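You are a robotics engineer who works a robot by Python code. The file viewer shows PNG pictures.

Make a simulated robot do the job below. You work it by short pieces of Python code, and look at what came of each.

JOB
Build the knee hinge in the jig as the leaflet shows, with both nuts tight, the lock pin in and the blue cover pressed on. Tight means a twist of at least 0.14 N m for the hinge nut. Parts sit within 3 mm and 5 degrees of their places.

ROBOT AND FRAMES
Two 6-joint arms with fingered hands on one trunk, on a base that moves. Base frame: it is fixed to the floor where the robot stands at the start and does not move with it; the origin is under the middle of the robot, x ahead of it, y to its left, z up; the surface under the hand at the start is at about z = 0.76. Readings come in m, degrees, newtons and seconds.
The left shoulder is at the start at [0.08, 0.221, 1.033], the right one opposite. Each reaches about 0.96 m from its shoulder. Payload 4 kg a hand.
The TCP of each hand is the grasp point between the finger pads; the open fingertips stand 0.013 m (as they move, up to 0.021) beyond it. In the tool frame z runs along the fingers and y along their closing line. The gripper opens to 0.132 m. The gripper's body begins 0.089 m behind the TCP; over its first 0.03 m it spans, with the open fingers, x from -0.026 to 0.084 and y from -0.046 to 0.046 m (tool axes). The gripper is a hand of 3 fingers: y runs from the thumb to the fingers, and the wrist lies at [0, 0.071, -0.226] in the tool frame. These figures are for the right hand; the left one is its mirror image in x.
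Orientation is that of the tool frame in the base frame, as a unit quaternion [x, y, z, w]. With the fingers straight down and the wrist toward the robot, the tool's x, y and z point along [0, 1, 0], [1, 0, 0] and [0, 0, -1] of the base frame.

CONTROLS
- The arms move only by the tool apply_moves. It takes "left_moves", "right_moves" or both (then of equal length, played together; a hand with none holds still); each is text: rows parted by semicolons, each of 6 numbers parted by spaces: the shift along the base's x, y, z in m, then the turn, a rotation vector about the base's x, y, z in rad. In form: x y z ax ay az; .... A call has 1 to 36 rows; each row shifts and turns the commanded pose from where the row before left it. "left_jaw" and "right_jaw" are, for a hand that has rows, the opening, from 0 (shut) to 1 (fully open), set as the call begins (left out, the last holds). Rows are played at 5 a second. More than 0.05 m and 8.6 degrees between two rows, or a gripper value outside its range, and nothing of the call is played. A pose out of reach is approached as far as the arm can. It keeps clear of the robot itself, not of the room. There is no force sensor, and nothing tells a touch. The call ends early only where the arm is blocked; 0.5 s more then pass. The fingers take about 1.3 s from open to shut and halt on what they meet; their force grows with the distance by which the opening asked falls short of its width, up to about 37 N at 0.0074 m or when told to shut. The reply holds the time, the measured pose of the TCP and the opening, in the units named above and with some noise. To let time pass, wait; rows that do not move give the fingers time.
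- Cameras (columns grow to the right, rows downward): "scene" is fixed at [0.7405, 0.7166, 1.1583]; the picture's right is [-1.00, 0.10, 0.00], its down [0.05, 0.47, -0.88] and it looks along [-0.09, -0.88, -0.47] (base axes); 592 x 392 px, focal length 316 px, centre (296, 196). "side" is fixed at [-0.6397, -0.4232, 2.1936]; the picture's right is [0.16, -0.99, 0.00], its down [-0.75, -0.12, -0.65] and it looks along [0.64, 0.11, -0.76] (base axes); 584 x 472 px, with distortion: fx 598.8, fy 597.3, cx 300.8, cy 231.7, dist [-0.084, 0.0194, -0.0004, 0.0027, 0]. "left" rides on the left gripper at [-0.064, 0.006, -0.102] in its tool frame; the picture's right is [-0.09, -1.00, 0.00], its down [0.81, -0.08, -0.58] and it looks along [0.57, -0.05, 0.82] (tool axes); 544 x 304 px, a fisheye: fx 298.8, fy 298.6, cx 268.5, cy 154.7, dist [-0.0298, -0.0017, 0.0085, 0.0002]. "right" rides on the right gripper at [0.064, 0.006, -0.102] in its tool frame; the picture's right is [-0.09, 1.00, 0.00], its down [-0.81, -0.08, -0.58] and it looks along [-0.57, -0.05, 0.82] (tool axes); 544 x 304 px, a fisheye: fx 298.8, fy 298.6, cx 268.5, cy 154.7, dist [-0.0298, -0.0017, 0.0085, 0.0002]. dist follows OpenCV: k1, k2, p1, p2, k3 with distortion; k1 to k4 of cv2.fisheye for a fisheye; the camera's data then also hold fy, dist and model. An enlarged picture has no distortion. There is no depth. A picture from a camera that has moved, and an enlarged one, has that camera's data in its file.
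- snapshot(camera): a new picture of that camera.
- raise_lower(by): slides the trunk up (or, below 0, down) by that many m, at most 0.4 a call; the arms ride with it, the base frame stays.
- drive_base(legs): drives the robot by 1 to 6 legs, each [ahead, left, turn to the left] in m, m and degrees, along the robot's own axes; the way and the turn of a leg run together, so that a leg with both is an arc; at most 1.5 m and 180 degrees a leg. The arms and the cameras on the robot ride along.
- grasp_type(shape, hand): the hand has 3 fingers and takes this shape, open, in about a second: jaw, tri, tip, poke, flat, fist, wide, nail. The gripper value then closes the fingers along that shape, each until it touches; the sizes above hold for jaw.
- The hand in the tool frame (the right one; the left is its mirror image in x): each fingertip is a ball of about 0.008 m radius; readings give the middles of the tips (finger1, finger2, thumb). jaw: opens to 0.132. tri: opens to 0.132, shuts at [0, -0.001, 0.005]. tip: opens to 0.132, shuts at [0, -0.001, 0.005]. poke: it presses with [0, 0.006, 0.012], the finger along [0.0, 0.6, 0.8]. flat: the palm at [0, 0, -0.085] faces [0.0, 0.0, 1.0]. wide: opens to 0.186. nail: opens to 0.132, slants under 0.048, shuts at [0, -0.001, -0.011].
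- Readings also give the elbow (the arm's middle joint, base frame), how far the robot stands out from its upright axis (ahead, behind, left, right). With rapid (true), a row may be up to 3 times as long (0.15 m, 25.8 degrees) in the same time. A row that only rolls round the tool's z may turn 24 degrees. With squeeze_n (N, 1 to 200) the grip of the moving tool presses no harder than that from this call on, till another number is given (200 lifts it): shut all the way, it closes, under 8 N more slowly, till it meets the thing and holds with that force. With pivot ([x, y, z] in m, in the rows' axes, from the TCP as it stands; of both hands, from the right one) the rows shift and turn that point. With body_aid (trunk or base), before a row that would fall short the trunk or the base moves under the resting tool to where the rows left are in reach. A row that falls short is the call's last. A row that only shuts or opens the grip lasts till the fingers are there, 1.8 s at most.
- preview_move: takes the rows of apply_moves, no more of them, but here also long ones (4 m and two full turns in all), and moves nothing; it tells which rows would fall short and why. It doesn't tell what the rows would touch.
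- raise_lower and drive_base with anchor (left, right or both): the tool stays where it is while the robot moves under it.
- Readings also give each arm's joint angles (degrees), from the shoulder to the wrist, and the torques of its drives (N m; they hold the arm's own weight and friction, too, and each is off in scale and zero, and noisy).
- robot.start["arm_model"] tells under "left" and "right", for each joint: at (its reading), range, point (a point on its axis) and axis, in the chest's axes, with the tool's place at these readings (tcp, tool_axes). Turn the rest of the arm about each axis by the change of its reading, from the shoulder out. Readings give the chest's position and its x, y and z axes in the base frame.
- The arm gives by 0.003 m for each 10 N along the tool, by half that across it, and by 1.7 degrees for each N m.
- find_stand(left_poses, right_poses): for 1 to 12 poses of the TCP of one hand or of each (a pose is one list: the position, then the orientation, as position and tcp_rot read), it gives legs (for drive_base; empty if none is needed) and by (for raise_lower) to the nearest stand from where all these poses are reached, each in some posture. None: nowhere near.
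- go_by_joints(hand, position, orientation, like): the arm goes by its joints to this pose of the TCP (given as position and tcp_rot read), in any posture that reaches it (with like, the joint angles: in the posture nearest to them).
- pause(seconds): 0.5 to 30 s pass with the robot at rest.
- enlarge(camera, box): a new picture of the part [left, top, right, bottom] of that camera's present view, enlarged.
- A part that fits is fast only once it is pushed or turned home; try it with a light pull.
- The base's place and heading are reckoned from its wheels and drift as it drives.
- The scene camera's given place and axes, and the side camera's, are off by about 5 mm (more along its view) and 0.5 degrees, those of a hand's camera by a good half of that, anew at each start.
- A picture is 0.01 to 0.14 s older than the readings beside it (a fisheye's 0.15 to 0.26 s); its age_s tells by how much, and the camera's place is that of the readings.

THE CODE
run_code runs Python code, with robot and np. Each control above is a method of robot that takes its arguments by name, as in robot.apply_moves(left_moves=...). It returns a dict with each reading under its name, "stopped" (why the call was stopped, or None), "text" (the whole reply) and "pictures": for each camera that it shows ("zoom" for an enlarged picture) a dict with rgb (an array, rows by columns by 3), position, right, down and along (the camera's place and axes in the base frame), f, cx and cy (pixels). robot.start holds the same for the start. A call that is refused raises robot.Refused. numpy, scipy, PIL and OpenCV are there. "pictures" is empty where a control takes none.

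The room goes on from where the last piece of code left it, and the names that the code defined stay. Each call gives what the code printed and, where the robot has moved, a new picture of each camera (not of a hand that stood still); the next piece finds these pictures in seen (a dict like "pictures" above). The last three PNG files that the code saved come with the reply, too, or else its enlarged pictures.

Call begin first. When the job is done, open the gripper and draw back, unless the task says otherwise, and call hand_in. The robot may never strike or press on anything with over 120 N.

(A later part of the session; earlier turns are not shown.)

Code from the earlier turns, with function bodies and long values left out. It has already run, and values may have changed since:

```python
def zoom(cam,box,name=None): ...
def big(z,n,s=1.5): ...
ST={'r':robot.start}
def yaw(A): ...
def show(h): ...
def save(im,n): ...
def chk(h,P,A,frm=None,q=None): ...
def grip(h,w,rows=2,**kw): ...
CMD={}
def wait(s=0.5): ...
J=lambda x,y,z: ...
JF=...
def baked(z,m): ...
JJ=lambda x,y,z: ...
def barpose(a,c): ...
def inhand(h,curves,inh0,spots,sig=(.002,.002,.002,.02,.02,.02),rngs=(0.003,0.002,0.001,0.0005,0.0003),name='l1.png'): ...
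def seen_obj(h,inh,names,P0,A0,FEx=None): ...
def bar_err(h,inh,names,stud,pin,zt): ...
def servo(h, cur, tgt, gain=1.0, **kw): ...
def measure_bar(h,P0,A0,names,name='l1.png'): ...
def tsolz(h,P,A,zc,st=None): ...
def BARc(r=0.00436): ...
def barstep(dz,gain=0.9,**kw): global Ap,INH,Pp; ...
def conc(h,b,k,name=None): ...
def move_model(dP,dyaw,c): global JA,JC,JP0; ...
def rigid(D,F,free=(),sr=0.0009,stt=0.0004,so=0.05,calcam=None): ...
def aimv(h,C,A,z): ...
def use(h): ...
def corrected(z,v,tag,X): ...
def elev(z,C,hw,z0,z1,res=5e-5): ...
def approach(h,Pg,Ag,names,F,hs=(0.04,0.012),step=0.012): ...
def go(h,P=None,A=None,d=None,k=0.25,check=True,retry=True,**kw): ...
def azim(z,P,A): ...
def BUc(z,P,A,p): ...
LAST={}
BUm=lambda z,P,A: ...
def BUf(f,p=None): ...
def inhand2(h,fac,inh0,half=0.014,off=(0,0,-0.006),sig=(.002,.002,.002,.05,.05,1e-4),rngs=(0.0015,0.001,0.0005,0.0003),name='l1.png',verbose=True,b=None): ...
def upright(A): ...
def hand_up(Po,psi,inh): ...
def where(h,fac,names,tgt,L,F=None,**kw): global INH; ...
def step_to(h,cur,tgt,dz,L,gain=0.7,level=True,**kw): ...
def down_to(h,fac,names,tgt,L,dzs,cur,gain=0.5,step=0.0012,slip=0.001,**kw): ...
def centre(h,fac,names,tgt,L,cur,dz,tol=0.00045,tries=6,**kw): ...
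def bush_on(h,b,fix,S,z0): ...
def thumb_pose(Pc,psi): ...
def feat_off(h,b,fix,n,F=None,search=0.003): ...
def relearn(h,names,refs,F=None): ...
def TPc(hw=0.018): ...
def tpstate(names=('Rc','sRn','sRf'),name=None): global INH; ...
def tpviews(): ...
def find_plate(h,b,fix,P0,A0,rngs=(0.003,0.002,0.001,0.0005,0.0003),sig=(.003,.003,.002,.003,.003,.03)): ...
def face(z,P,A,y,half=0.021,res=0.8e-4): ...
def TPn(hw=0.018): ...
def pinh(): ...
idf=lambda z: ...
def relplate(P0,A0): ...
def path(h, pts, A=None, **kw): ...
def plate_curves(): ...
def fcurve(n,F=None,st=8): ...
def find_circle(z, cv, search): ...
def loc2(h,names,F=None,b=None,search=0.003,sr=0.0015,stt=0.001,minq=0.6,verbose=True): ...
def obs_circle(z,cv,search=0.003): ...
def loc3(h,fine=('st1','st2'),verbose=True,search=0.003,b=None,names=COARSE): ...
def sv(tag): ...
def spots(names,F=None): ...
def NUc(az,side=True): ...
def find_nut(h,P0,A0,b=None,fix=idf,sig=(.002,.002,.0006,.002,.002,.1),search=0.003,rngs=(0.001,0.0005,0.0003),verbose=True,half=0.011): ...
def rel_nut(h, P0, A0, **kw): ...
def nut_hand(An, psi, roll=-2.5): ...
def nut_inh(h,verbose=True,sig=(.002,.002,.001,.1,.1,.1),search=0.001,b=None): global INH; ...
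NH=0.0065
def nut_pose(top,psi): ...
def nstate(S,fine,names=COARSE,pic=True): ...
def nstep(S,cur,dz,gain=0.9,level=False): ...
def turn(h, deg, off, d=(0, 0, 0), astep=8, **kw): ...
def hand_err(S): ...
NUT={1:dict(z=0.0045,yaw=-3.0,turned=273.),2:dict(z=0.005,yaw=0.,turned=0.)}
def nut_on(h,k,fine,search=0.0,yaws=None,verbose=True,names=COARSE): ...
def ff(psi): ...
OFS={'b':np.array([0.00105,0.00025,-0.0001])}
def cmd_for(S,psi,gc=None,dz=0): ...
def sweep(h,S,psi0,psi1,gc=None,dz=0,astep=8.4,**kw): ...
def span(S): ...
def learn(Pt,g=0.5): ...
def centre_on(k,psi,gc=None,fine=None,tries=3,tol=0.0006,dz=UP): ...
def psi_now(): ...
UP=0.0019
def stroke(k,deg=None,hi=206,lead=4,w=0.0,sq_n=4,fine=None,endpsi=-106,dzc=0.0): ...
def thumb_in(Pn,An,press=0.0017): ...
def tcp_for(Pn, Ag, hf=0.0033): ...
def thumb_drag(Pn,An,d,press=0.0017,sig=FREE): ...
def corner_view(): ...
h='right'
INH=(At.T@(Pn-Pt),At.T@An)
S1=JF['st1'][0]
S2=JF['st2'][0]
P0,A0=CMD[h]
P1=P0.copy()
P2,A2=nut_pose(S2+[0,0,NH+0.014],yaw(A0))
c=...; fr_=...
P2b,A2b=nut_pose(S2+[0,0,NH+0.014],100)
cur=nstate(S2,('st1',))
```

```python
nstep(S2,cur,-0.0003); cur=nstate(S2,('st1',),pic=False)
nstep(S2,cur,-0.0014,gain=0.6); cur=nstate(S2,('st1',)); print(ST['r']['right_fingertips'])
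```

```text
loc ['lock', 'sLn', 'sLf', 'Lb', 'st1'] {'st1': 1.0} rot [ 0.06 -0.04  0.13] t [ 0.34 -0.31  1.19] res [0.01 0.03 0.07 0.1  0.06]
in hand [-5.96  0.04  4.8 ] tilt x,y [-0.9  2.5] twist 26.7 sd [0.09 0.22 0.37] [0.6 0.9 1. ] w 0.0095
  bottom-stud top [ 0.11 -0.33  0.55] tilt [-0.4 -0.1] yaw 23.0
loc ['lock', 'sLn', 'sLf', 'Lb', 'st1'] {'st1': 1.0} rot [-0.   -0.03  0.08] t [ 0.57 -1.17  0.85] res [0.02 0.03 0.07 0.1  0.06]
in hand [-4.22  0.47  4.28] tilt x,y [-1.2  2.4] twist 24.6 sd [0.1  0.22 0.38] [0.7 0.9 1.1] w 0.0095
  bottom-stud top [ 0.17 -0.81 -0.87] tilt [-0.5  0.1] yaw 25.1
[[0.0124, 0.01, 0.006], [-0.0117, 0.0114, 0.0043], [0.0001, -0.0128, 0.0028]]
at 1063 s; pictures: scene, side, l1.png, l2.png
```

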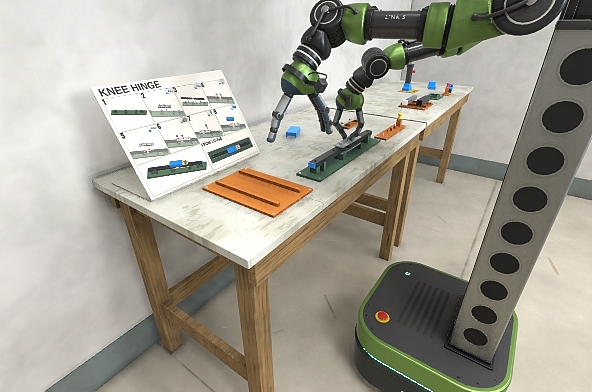

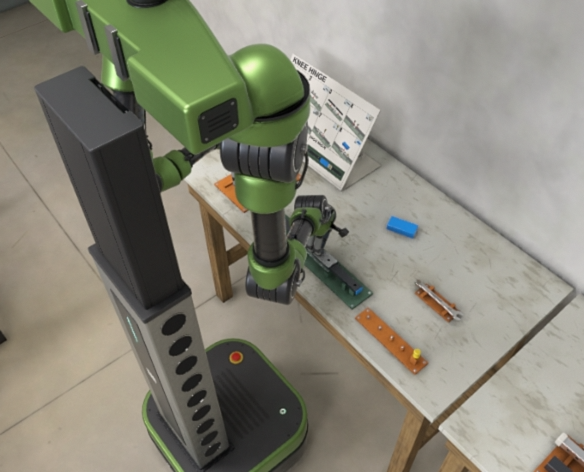

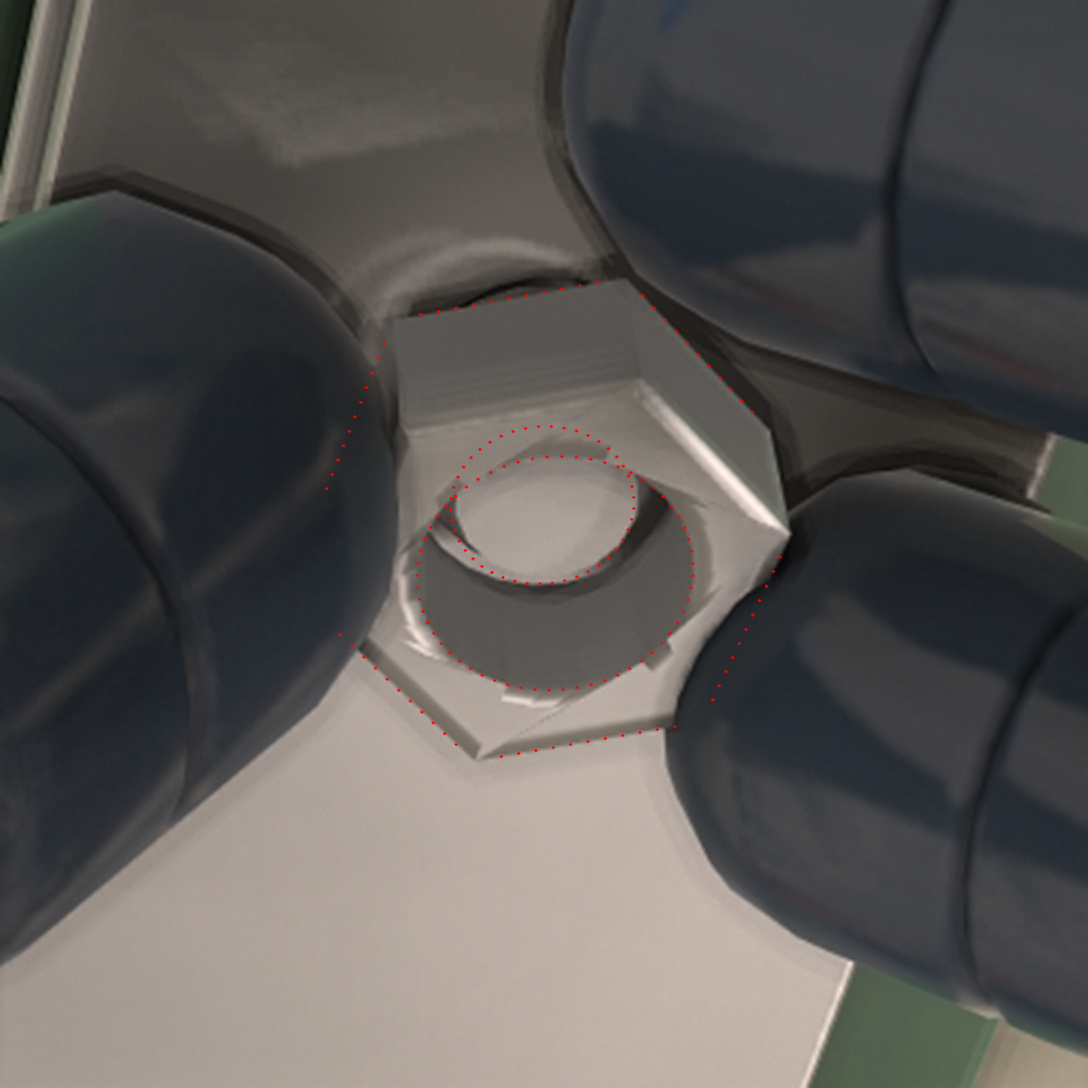

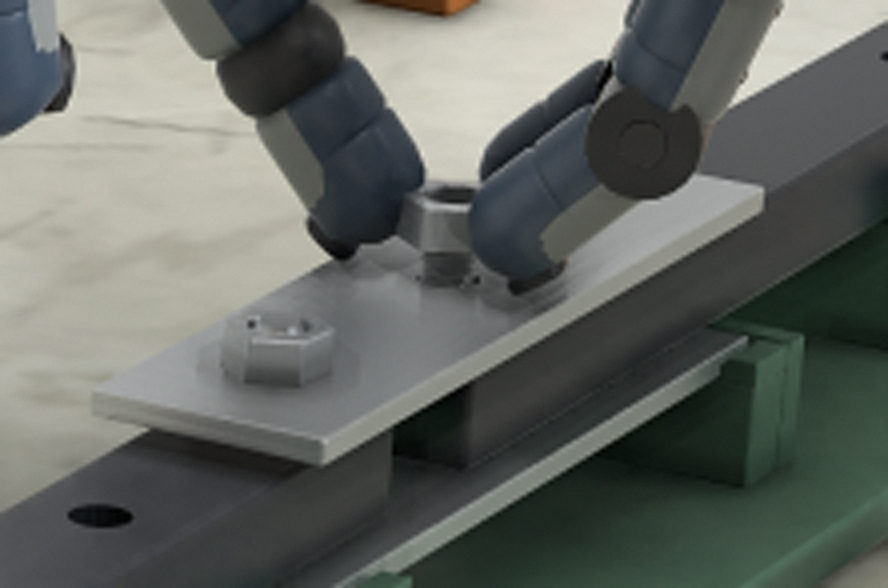

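```python
NUT[2]={'z':0.0052,'yaw':25.0,'turned':0.0}; FN=('st1',)
Pt,At,ql=nut_on(h,2,FN); save(LAST['img'],'l1.png')
print((At.T@(S2+[0,0,NUT[2]['z']]-Pt)*1e3).round(2))
```

```text
nut 2: top 4.76 (+-0.19) yaw 25.2 q 0.54 refs 5 shift [-0.06 -0.3   0.05] | psi 199.7 tcp-stud [ 2.21 -4.32  9.78] cmd-true [-0.04  1.78  0.88]
[-4.73  0.45  5.11]
at 1063 s; pictures: l1.png
```

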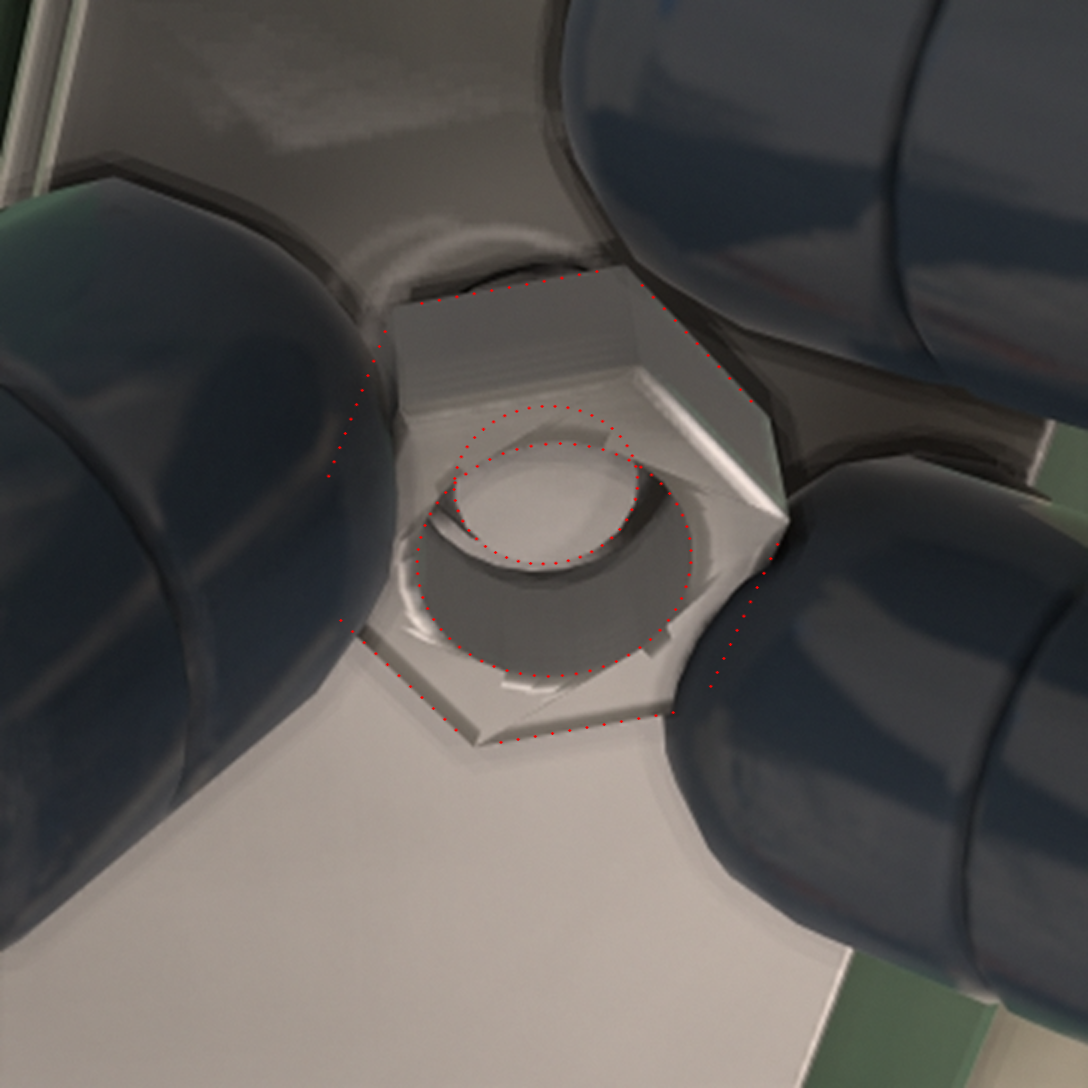

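```python
off=np.array([-0.0058,0.0002,0.005])
def turn2(deg,dz=0.0,g=0.7):
    global Pt,At
    e=At.T@(S2-Pt); d=At@np.r_[(e-off)[:2],0]*g; d[2]=dz
    turn(h,deg,off,d); wait()
    NUT[2]['z']+=deg/360*0.00125*0.8; y=NUT[2]['yaw']+deg
    Pt,At,ql=nut_on(h,2,FN,yaws=[y,y+20,y+40]); save(LAST['img'],'l1.png')
    print('   nut in tool',(At.T@(S2+[0,0,NUT[2]['z']]-Pt)*1e3).round(2),'expected yaw %.1f'%((y+30)%60-30),ST['r']['right_fingertips'])
turn2(-45,dz=0.0002); big(zoom('scene',[333,130,363,152]),'l2.png',1.5)
```

```text
nut 2: top 4.63 (+-0.11) yaw -7.4 q 0.70 refs 4 shift [-0.12 -0.3  -0.01] | psi 155.2 tcp-stud [-2.29 -5.55  9.9 ] cmd-true [0.18 2.13 0.95]
   nut in tool [-5.9   0.03  5.38] expected yaw -19.8 [[0.0124, 0.01, 0.006], [-0.0117, 0.0114, 0.0043], [-0.0006, -0.0133, 0.0041]]
at 1066 s; pictures: scene, right, side, l1.png, l2.png
```

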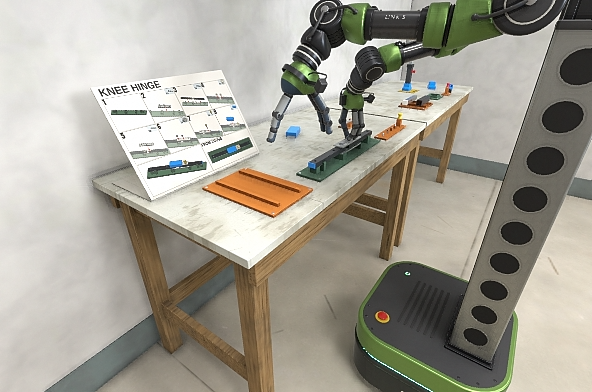

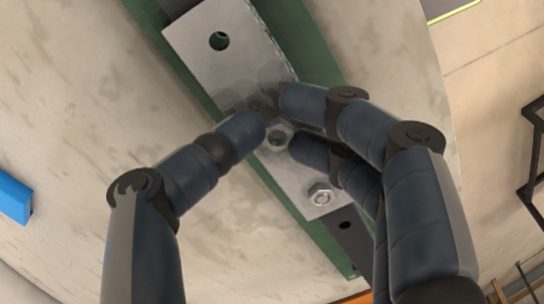

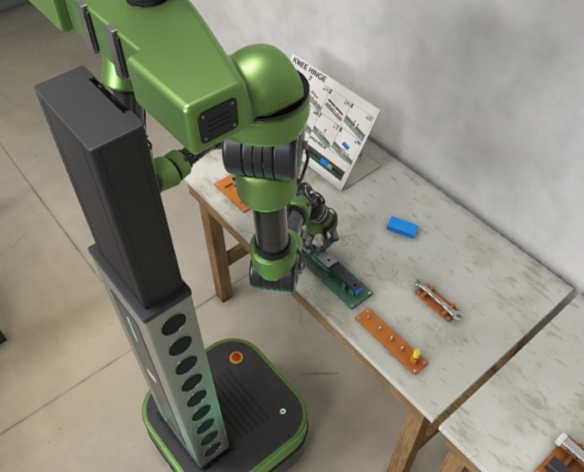

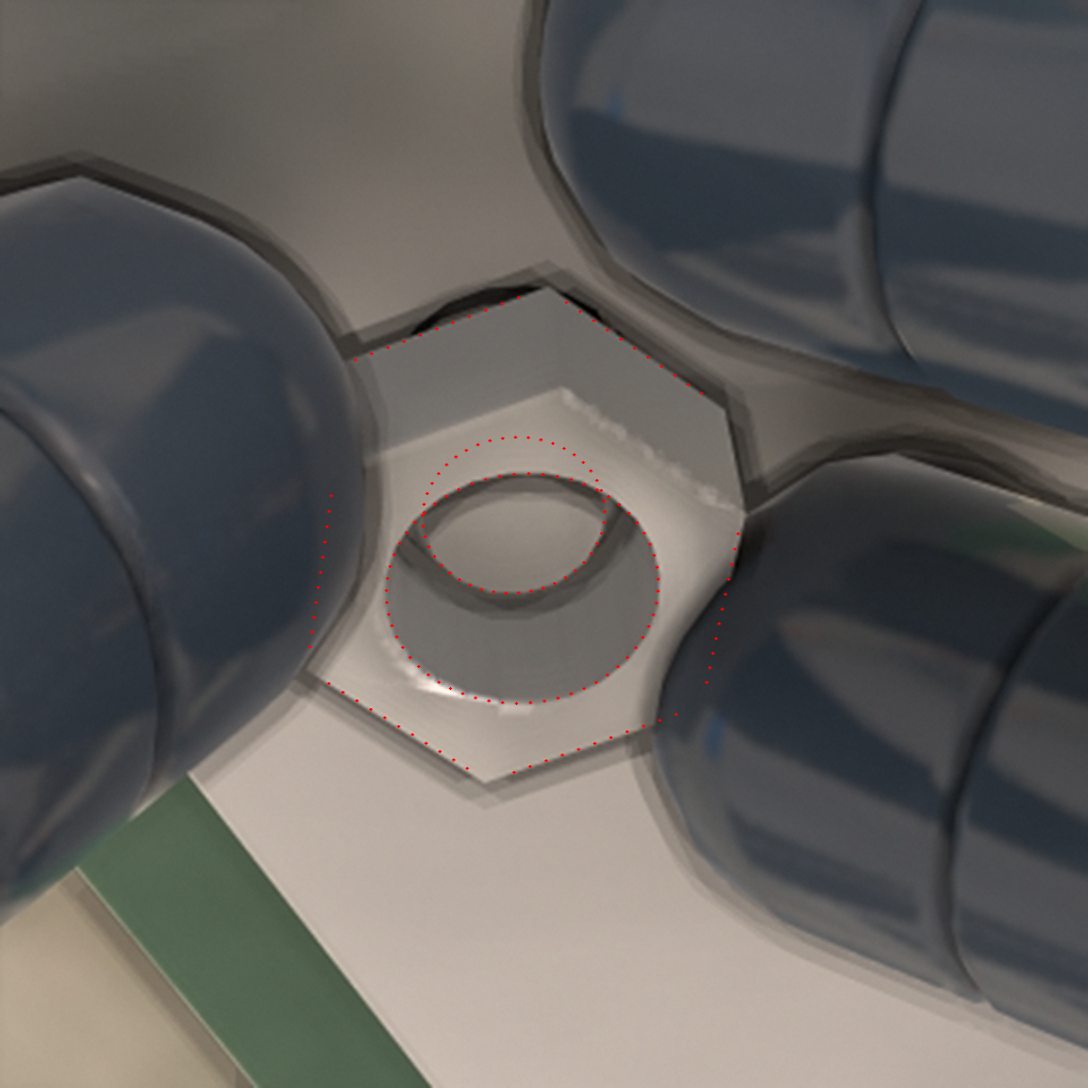

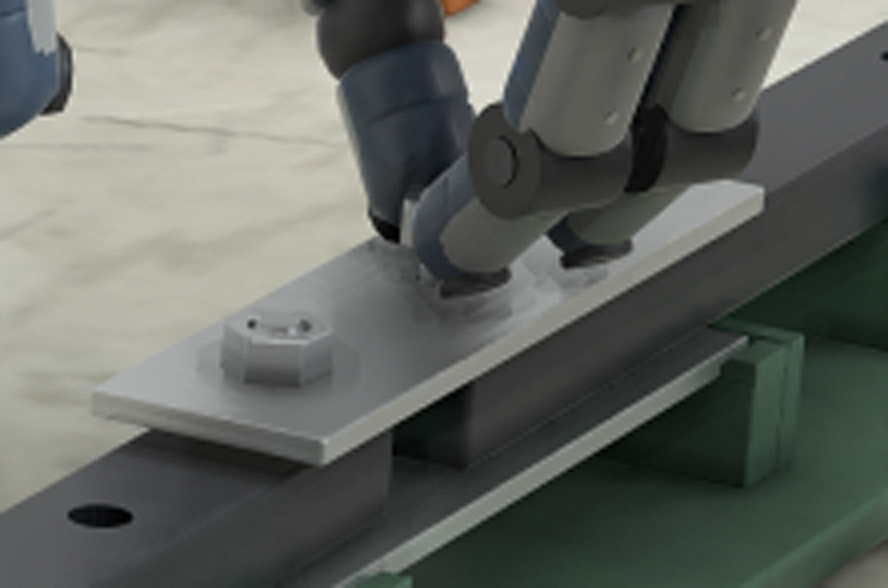

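```python
turn2(-60); turn2(-60); big(zoom('scene',[333,130,363,152]),'l2.png',1.5)
```

```text
nut 2: top 4.46 (+-0.11) yaw -5.2 q 0.81 refs 4 shift [-0.17 -0.44  0.  ] | psi 94.9 tcp-stud [-5.64 -0.16  9.69] cmd-true [0.06 1.22 1.16]
   nut in tool [-5.57 -0.55  5.27] expected yaw -7.4 [[0.0124, 0.01, 0.006], [-0.0117, 0.0114, 0.0043], [-0.0006, -0.0133, 0.0041]]
nut 2: top 4.27 (+-0.10) yaw -4.3 q 0.82 refs 2 shift [ 0.15 -0.97 -0.48] | psi 35.0 tcp-stud [-3.12  5.23  9.54] cmd-true [-0.48  0.65  1.32]
   nut in tool [-6.   -0.62  5.33] expected yaw -5.2 [[0.0124, 0.01, 0.006], [-0.0117, 0.0114, 0.0043], [-0.0006, -0.0133, 0.0041]]
at 1071 s; pictures: scene, right, side, l1.png, l2.png
```

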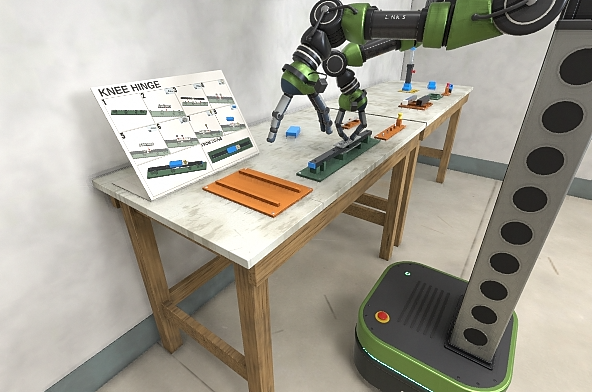

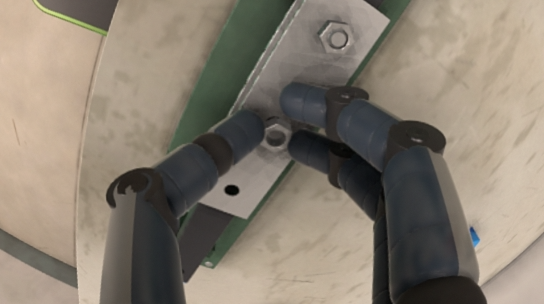

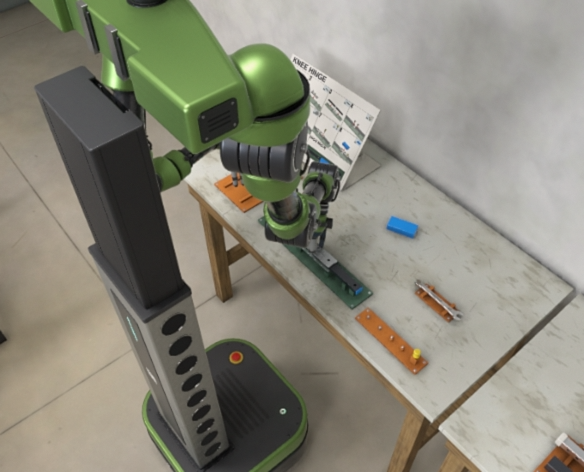

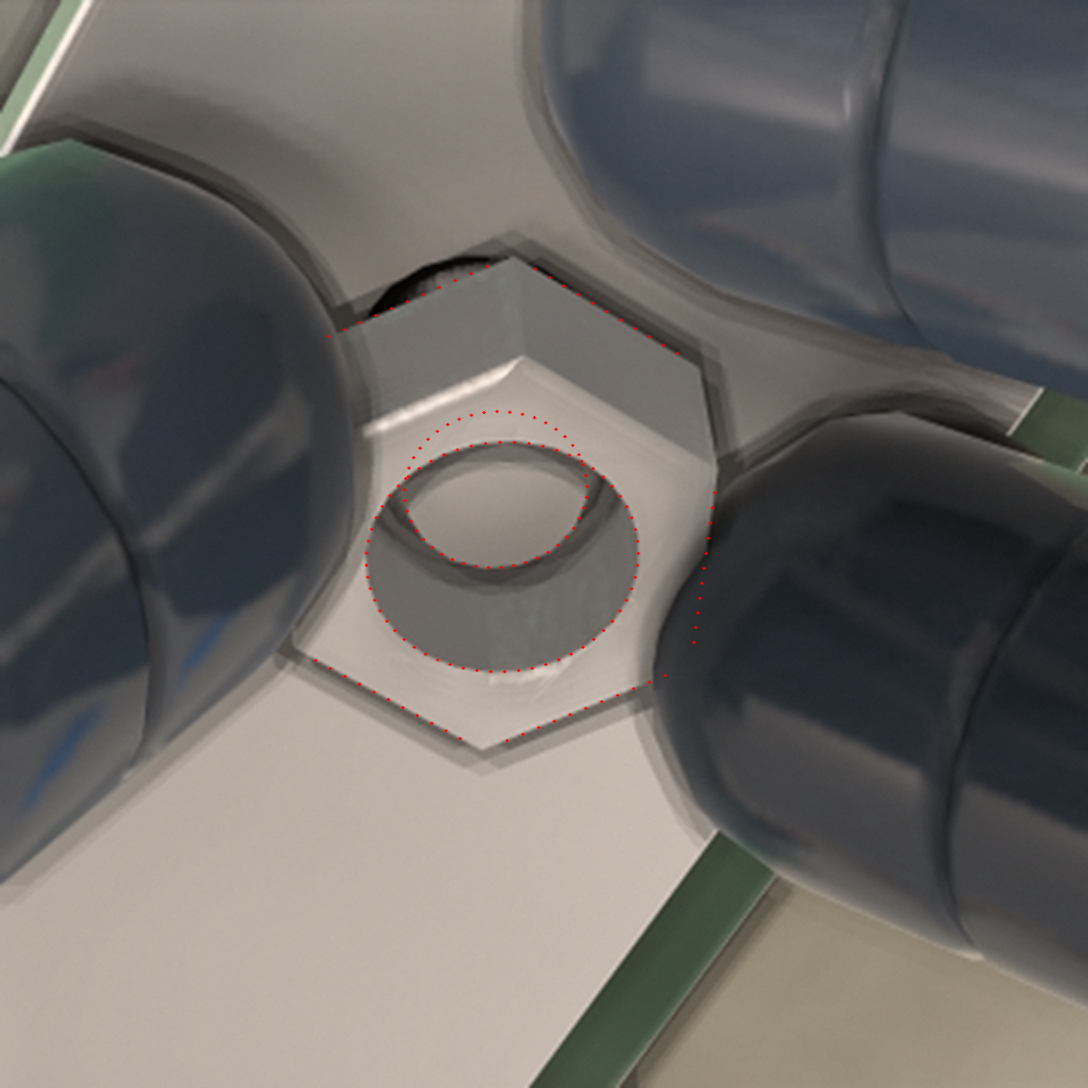

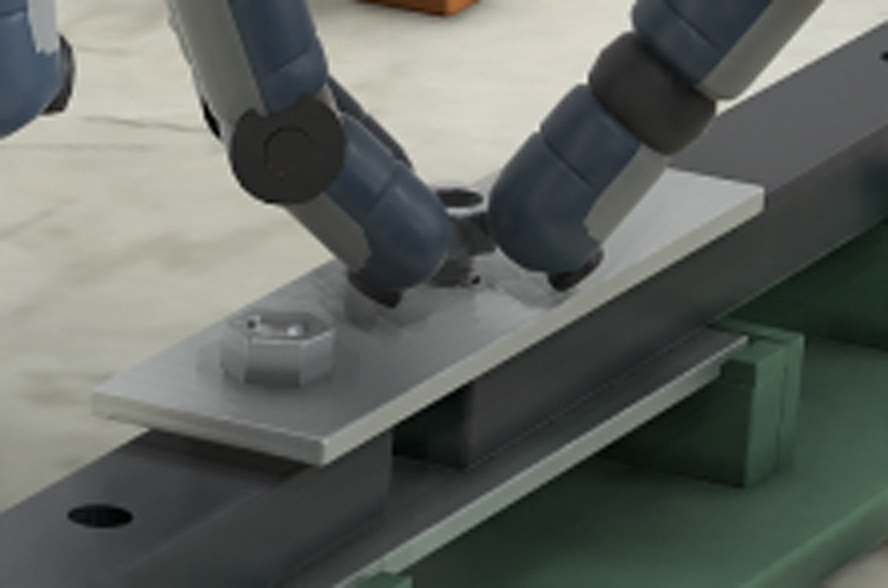

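```python
turn2(-60); turn2(-60); print(span(S2))
```

```text
nut 2: top 4.11 (+-0.10) yaw -4.9 q 0.74 refs 4 shift [-0.02 -0.11  0.3 ] | psi 334.9 tcp-stud [2.9  6.17 9.64] cmd-true [-1.19  0.15  1.21]
   nut in tool [-6.76 -0.2   5.6 ] expected yaw -4.3 [[0.0124, 0.01, 0.006], [-0.0119, 0.013, 0.0055], [-0.0006, -0.0133, 0.0041]]
nut 2: top 3.86 (+-0.11) yaw -2.9 q 0.63 refs 4 shift [-0.04 -0.02  0.09] | psi 274.9 tcp-stud [5.88 0.21 9.58] cmd-true [-1.09  1.12  1.28]
   nut in tool [-5.78 -0.5   5.8 ] expected yaw -4.9 [[0.0124, 0.01, 0.006], [-0.0121, 0.0122, 0.0037], [-0.0006, -0.0133, 0.0041]]
{1: np.float64(207.0116257399588), -1: np.float64(-138.9883742600412)}
at 1076 s; pictures: scene, right, side, l1.png
```

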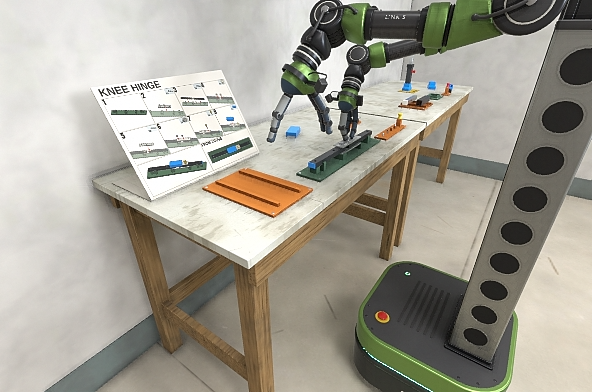

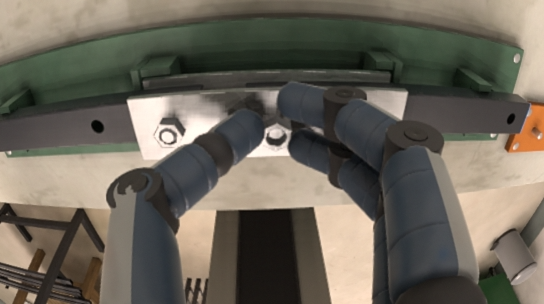

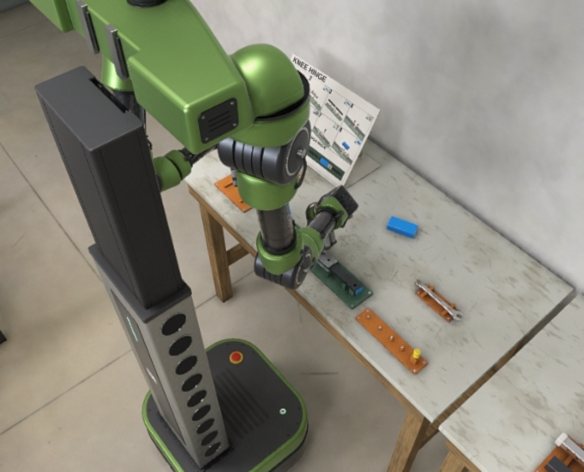

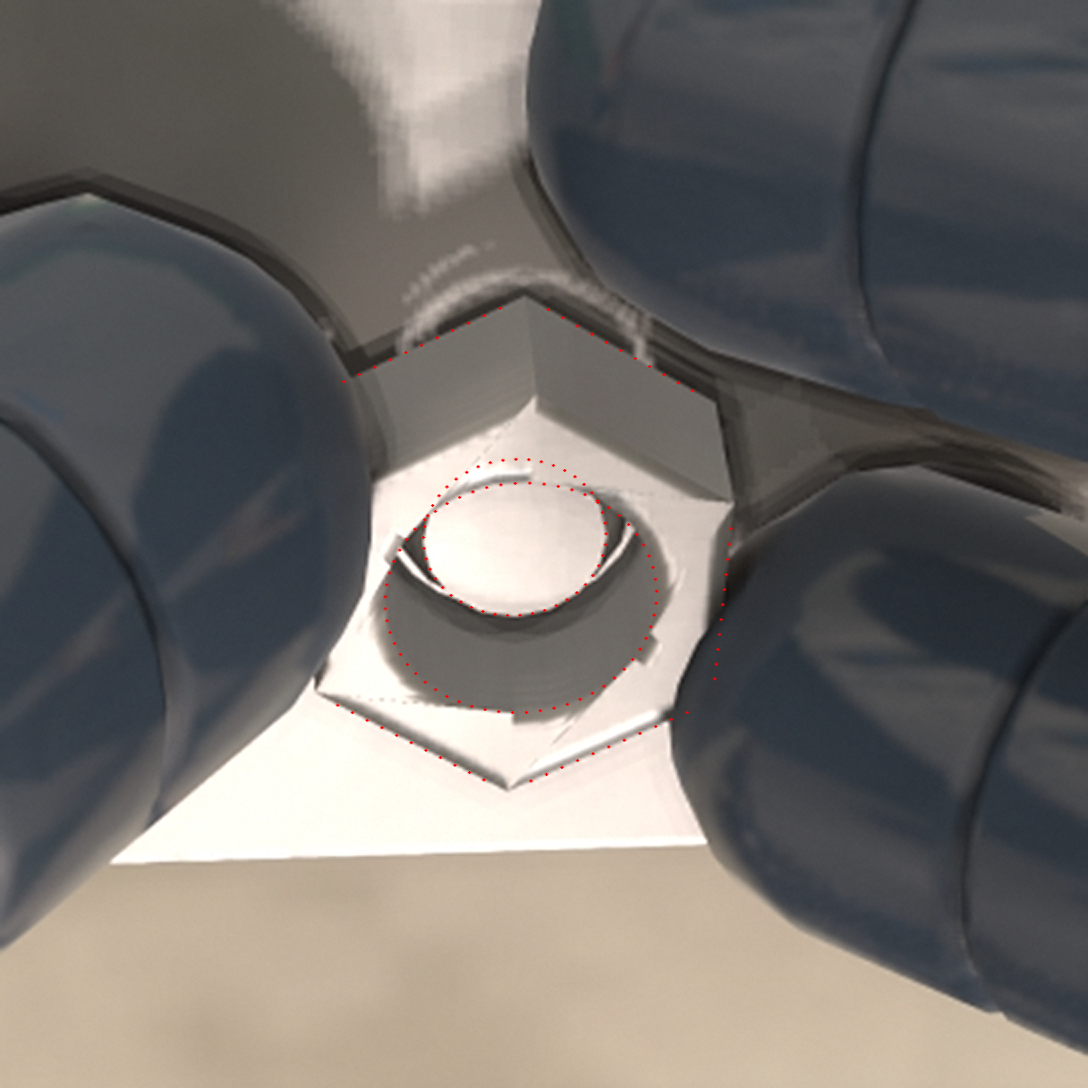

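```python
turn2(-20)
OFS['b']=np.array([-0.00045,0.0012,0.0012])
grip(h,0.018,rows=2); wait()
P,A=CMD[h]; go(h,P+[0,0,0.001],A,k=0,n=1,check=False); wait()
Pt,At,ql=nut_on(h,2,FN)
P,A=cmd_for(S2,psi_now(),dz=UP+0.001); print((P-CMD[h][0])*1e3, psi_now())
save(LAST['img'],'l1.png')
```

```text
nut 2: top 3.79 (+-0.11) yaw -20.5 q 0.64 refs 5 shift [-0.06 -0.32  0.04] | psi 255.0 tcp-stud [ 5.29 -1.64  9.61] cmd-true [-0.54  1.52  1.24]
   nut in tool [-5.4  -0.44  5.93] expected yaw -22.9 [[0.0124, 0.01, 0.006], [-0.0121, 0.0122, 0.0037], [-0.0006, -0.0133, 0.0041]]
nut 2: top 3.83 (+-0.10) yaw -20.5 q 0.73 refs 4 shift [-0.06 -0.09  0.14] | psi 255.1 tcp-stud [ 5.09 -1.82  9.64] cmd-true [-0.34  1.69  2.21]
[-4.5729  5.1347  0.4906] -104.98435501465337
at 1080 s; pictures: scene, right, side, l1.png
```

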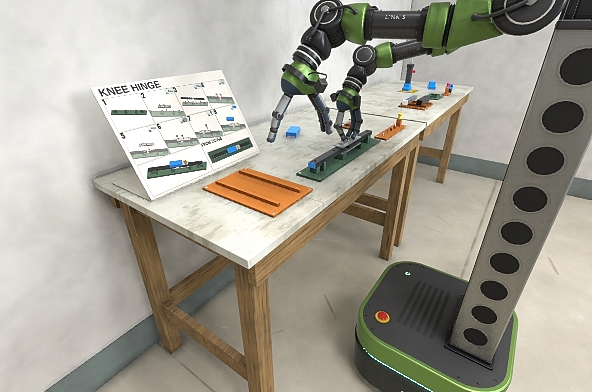

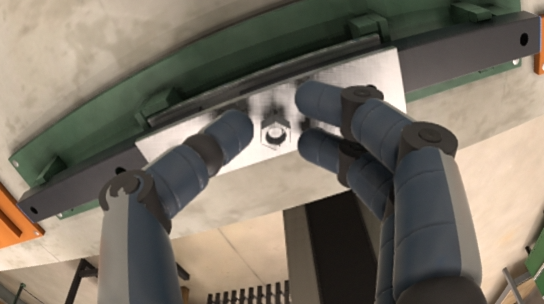

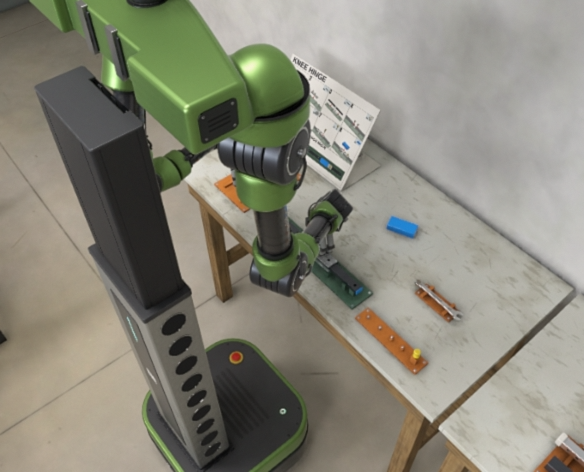

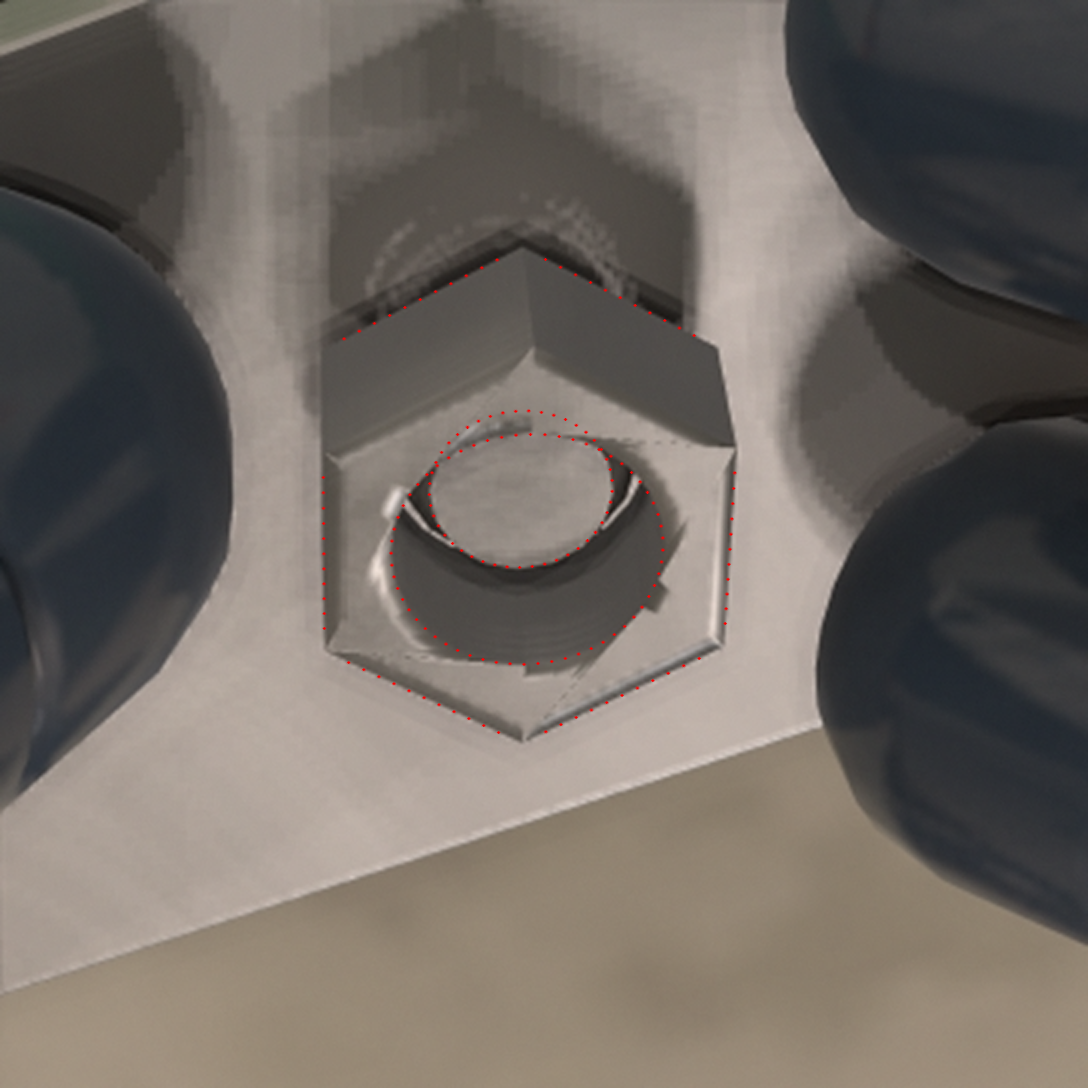

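```python
im=stroke(2,hi=202,dzc=0.0008,endpsi=-106); save(im,'l1.png')
```

```text
nut 2: top 3.81 (+-0.11) yaw -20.6 q 0.85 refs 5 shift [-0.07 -0.36  0.06] | psi 185.5 tcp-stud [ 3.18  0.12 10.17] cmd-true [0.07 1.87 1.18]
  grip [[0.0112, 0.0096, 0.0057], [-0.012, 0.008, 0.005], [0.0001, -0.0105, 0.0041]] 0.004
nut 2: top 3.80 (+-0.11) yaw -20.2 q 0.65 refs 3 shift [-0.05 -0.29  0.01] | psi 185.5 tcp-stud [2.52 0.47 9.63] cmd-true [0.73 1.52 0.61]
  grip [[0.0117, 0.0112, 0.006], [-0.0117, 0.008, 0.0064], [0.0001, -0.0104, 0.0042]] 0.0027
nut 2: top 2.74 (+-0.10) yaw -12.0 q 0.77 refs 7 shift [-0.13 -0.17  0.09] | psi 254.1 tcp-stud [1.21 3.33 9.75] cmd-true [-0.96  1.67  1.59]
  hand turned 295, lag 4.0, sank 1.09 mm = 314 deg
at 1102 s; pictures: scene, right, side, l1.png
```

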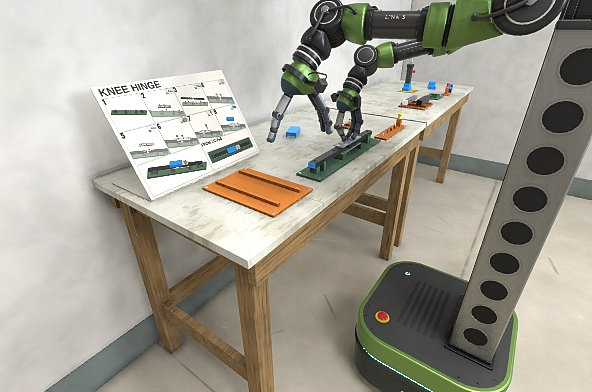

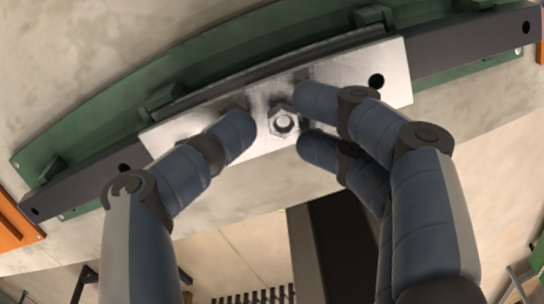

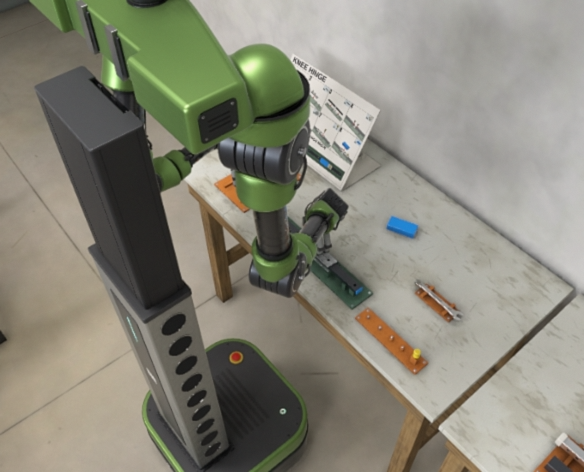

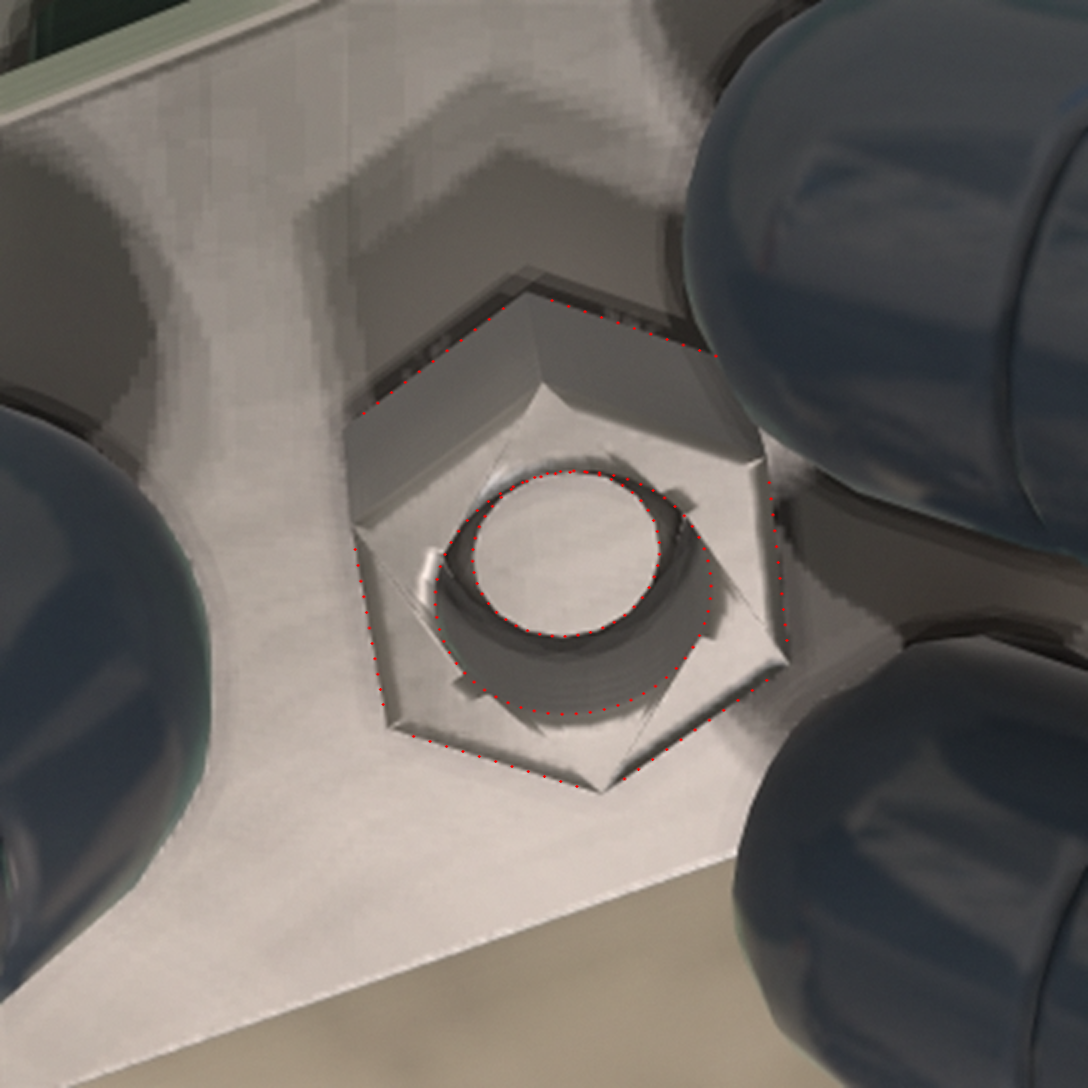

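```python
im=stroke(2,hi=202,dzc=0.0006,endpsi=-106)
im=stroke(2,hi=202,dzc=0.0003,endpsi=-106); save(im,'l1.png')
```

```text
nut 2: top 2.80 (+-0.11) yaw -12.1 q 0.84 refs 5 shift [ 0.21 -0.42  0.05] | psi 193.8 tcp-stud [ 2.9  -0.27 10.74] cmd-true [0.22 2.8  0.6 ]
nut 2: top 2.81 (+-0.11) yaw -12.2 q 0.84 refs 5 shift [ 0.21 -0.42  0.05] | psi 193.8 tcp-stud [ 3.25  0.97 10.18] cmd-true [0.15 2.33 1.17]
  grip [[0.0122, 0.0109, 0.0051], [-0.0123, 0.0076, 0.0064], [0.0002, -0.011, 0.0041]] 0.003
nut 2: top 2.77 (+-0.11) yaw -11.7 q 0.57 refs 5 shift [ 0.18 -0.38 -0.04] | psi 193.8 tcp-stud [2.86 0.84 9.77] cmd-true [0.54 2.46 0.28]
  grip [[0.0121, 0.0095, 0.005], [-0.0124, 0.0078, 0.0046], [0.0, -0.0098, 0.0029]] 0.0038
nut 2: top 1.68 (+-0.10) yaw -12.4 q 0.86 refs 7 shift [-0.09 -0.15  0.08] | psi 253.8 tcp-stud [0.45 4.2  9.86] cmd-true [0.08 1.56 1.48]
  hand turned 304, lag 3.6, sank 1.06 mm = 304 deg
nut 2: top 1.72 (+-0.11) yaw -12.6 q 0.85 refs 5 shift [ 0.28 -0.38  0.04] | psi 193.7 tcp-stud [ 3.1   1.63 10.3 ] cmd-true [0.31 1.65 1.05]
nut 2: top 1.73 (+-0.11) yaw -12.5 q 0.86 refs 5 shift [ 0.27 -0.38  0.04] | psi 193.7 tcp-stud [ 3.06  1.6  10.27] cmd-true [0.5  1.1  1.07]
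  grip [[0.0119, 0.0102, 0.0063], [-0.0119, 0.0103, 0.0043], [-0.0006, -0.0132, 0.0051]] 0.0041
nut 2: top 1.71 (+-0.11) yaw -12.1 q 0.60 refs 5 shift [ 0.1  -0.21 -0.02] | psi 193.6 tcp-stud [4.21 0.57 9.14] cmd-true [-0.48  1.58  0.6 ]
  grip [[0.0117, 0.0042, 0.0023], [-0.0122, 0.0076, 0.0054], [-0.0004, -0.0071, 0.0026]] 0.0021
nut 2: top 0.63 (+-0.10) yaw -18.5 q 0.84 refs 7 shift [-0.28 -0.31  0.15] | psi 253.7 tcp-stud [ 1.72  3.15 10.07] cmd-true [-0.86  1.48  1.27]
  hand turned 304, lag 57.5, sank 1.05 mm = 302 deg
at 1151 s; pictures: scene, side, l1.png
```

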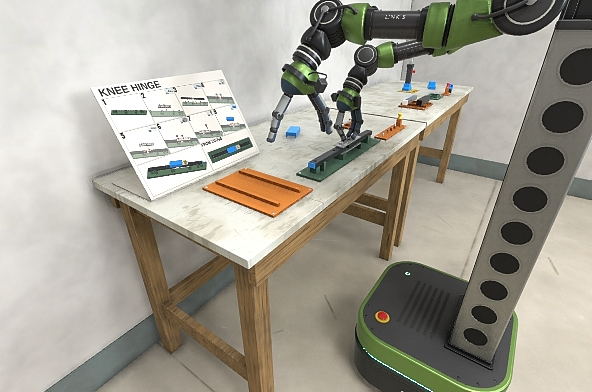

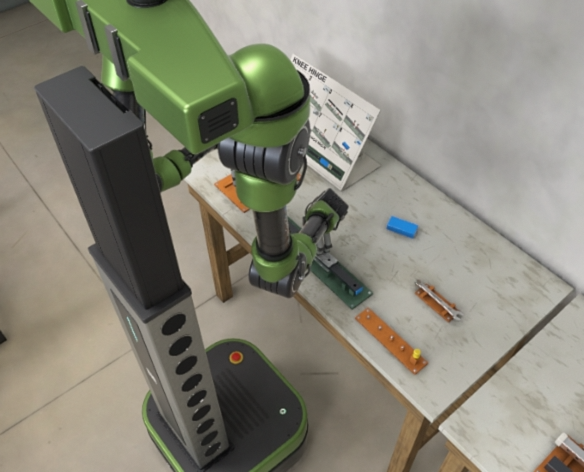

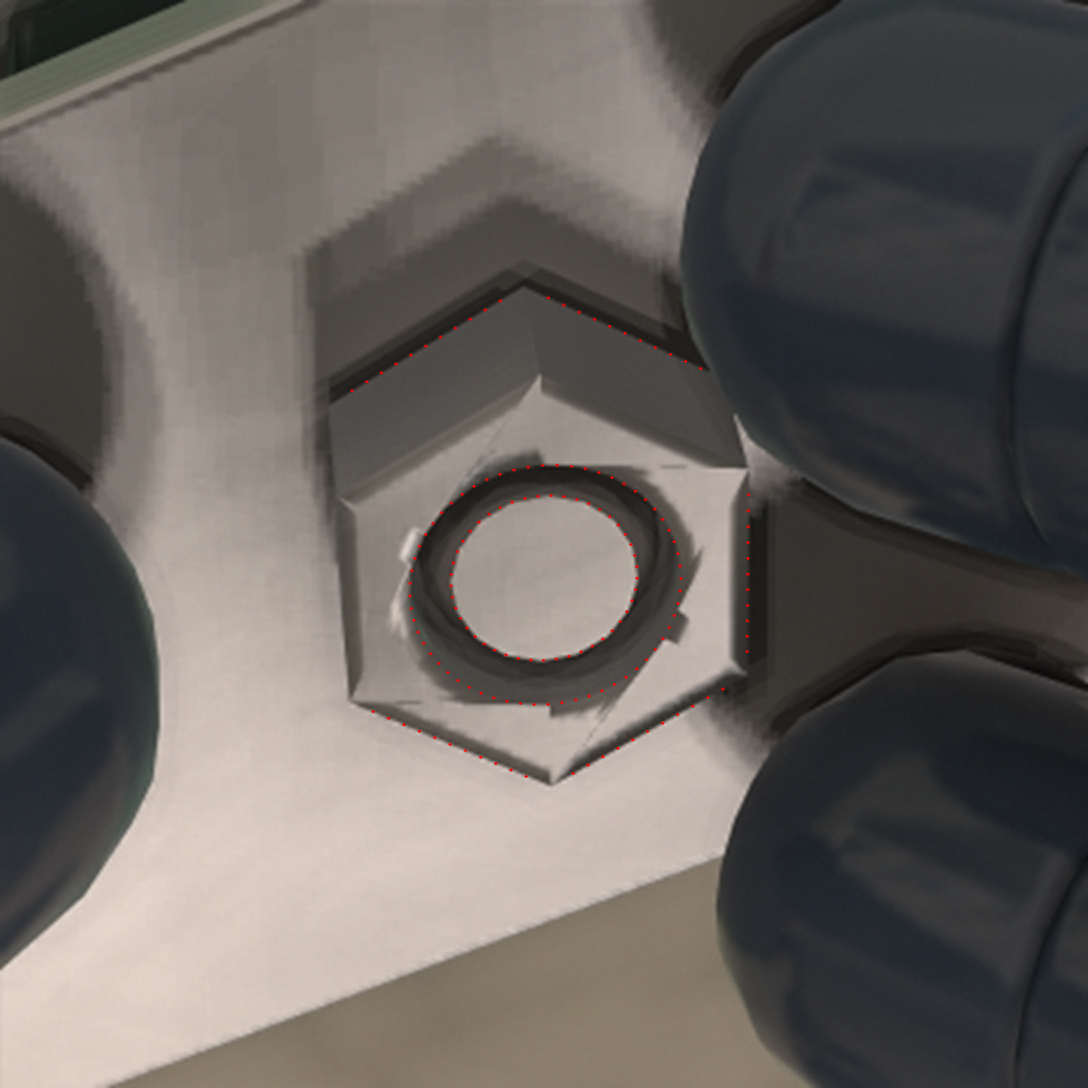

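```python
im=stroke(2,hi=202,dzc=0.0,endpsi=-116); save(im,'l1.png'); big(zoom('scene',[333,130,363,152]),'l2.png',1.5)
```

```text
nut 2: top 1.47 (+-0.17) yaw -18.5 q 0.37 refs 4 shift [-0.56 -0.18 -0.11] | psi 186.9 tcp-stud [3.5  0.25 9.52] cmd-true [0.34 1.5  1.82]
  grip [[0.0113, 0.0099, 0.0046], [-0.0121, 0.0094, 0.0046], [0.0003, -0.0124, 0.0041]] 0.0059
nut 2: top 0.73 (+-0.12) yaw -18.0 q 0.58 refs 5 shift [ 0.14 -0.28 -0.09] | psi 187.2 tcp-stud [4.04 0.29 9.15] cmd-true [-0.19  1.46  0.29]
  grip [[0.0125, 0.0039, 0.0038], [-0.0119, 0.0049, 0.0045], [-0.0001, -0.0065, 0.0026]] 0.0
nut 2: top -0.34 (+-0.10) yaw 4.6 q 0.87 refs 5 shift [-0.61 -0.38  0.17] | psi 243.5 tcp-stud [ 1.98  2.41 10.28] cmd-true [-0.48  2.04  1.06]
  hand turned 307, lag 30.6, sank 0.97 mm = 279 deg
at 1174 s; pictures: scene, right, side, l1.png, l2.png
```

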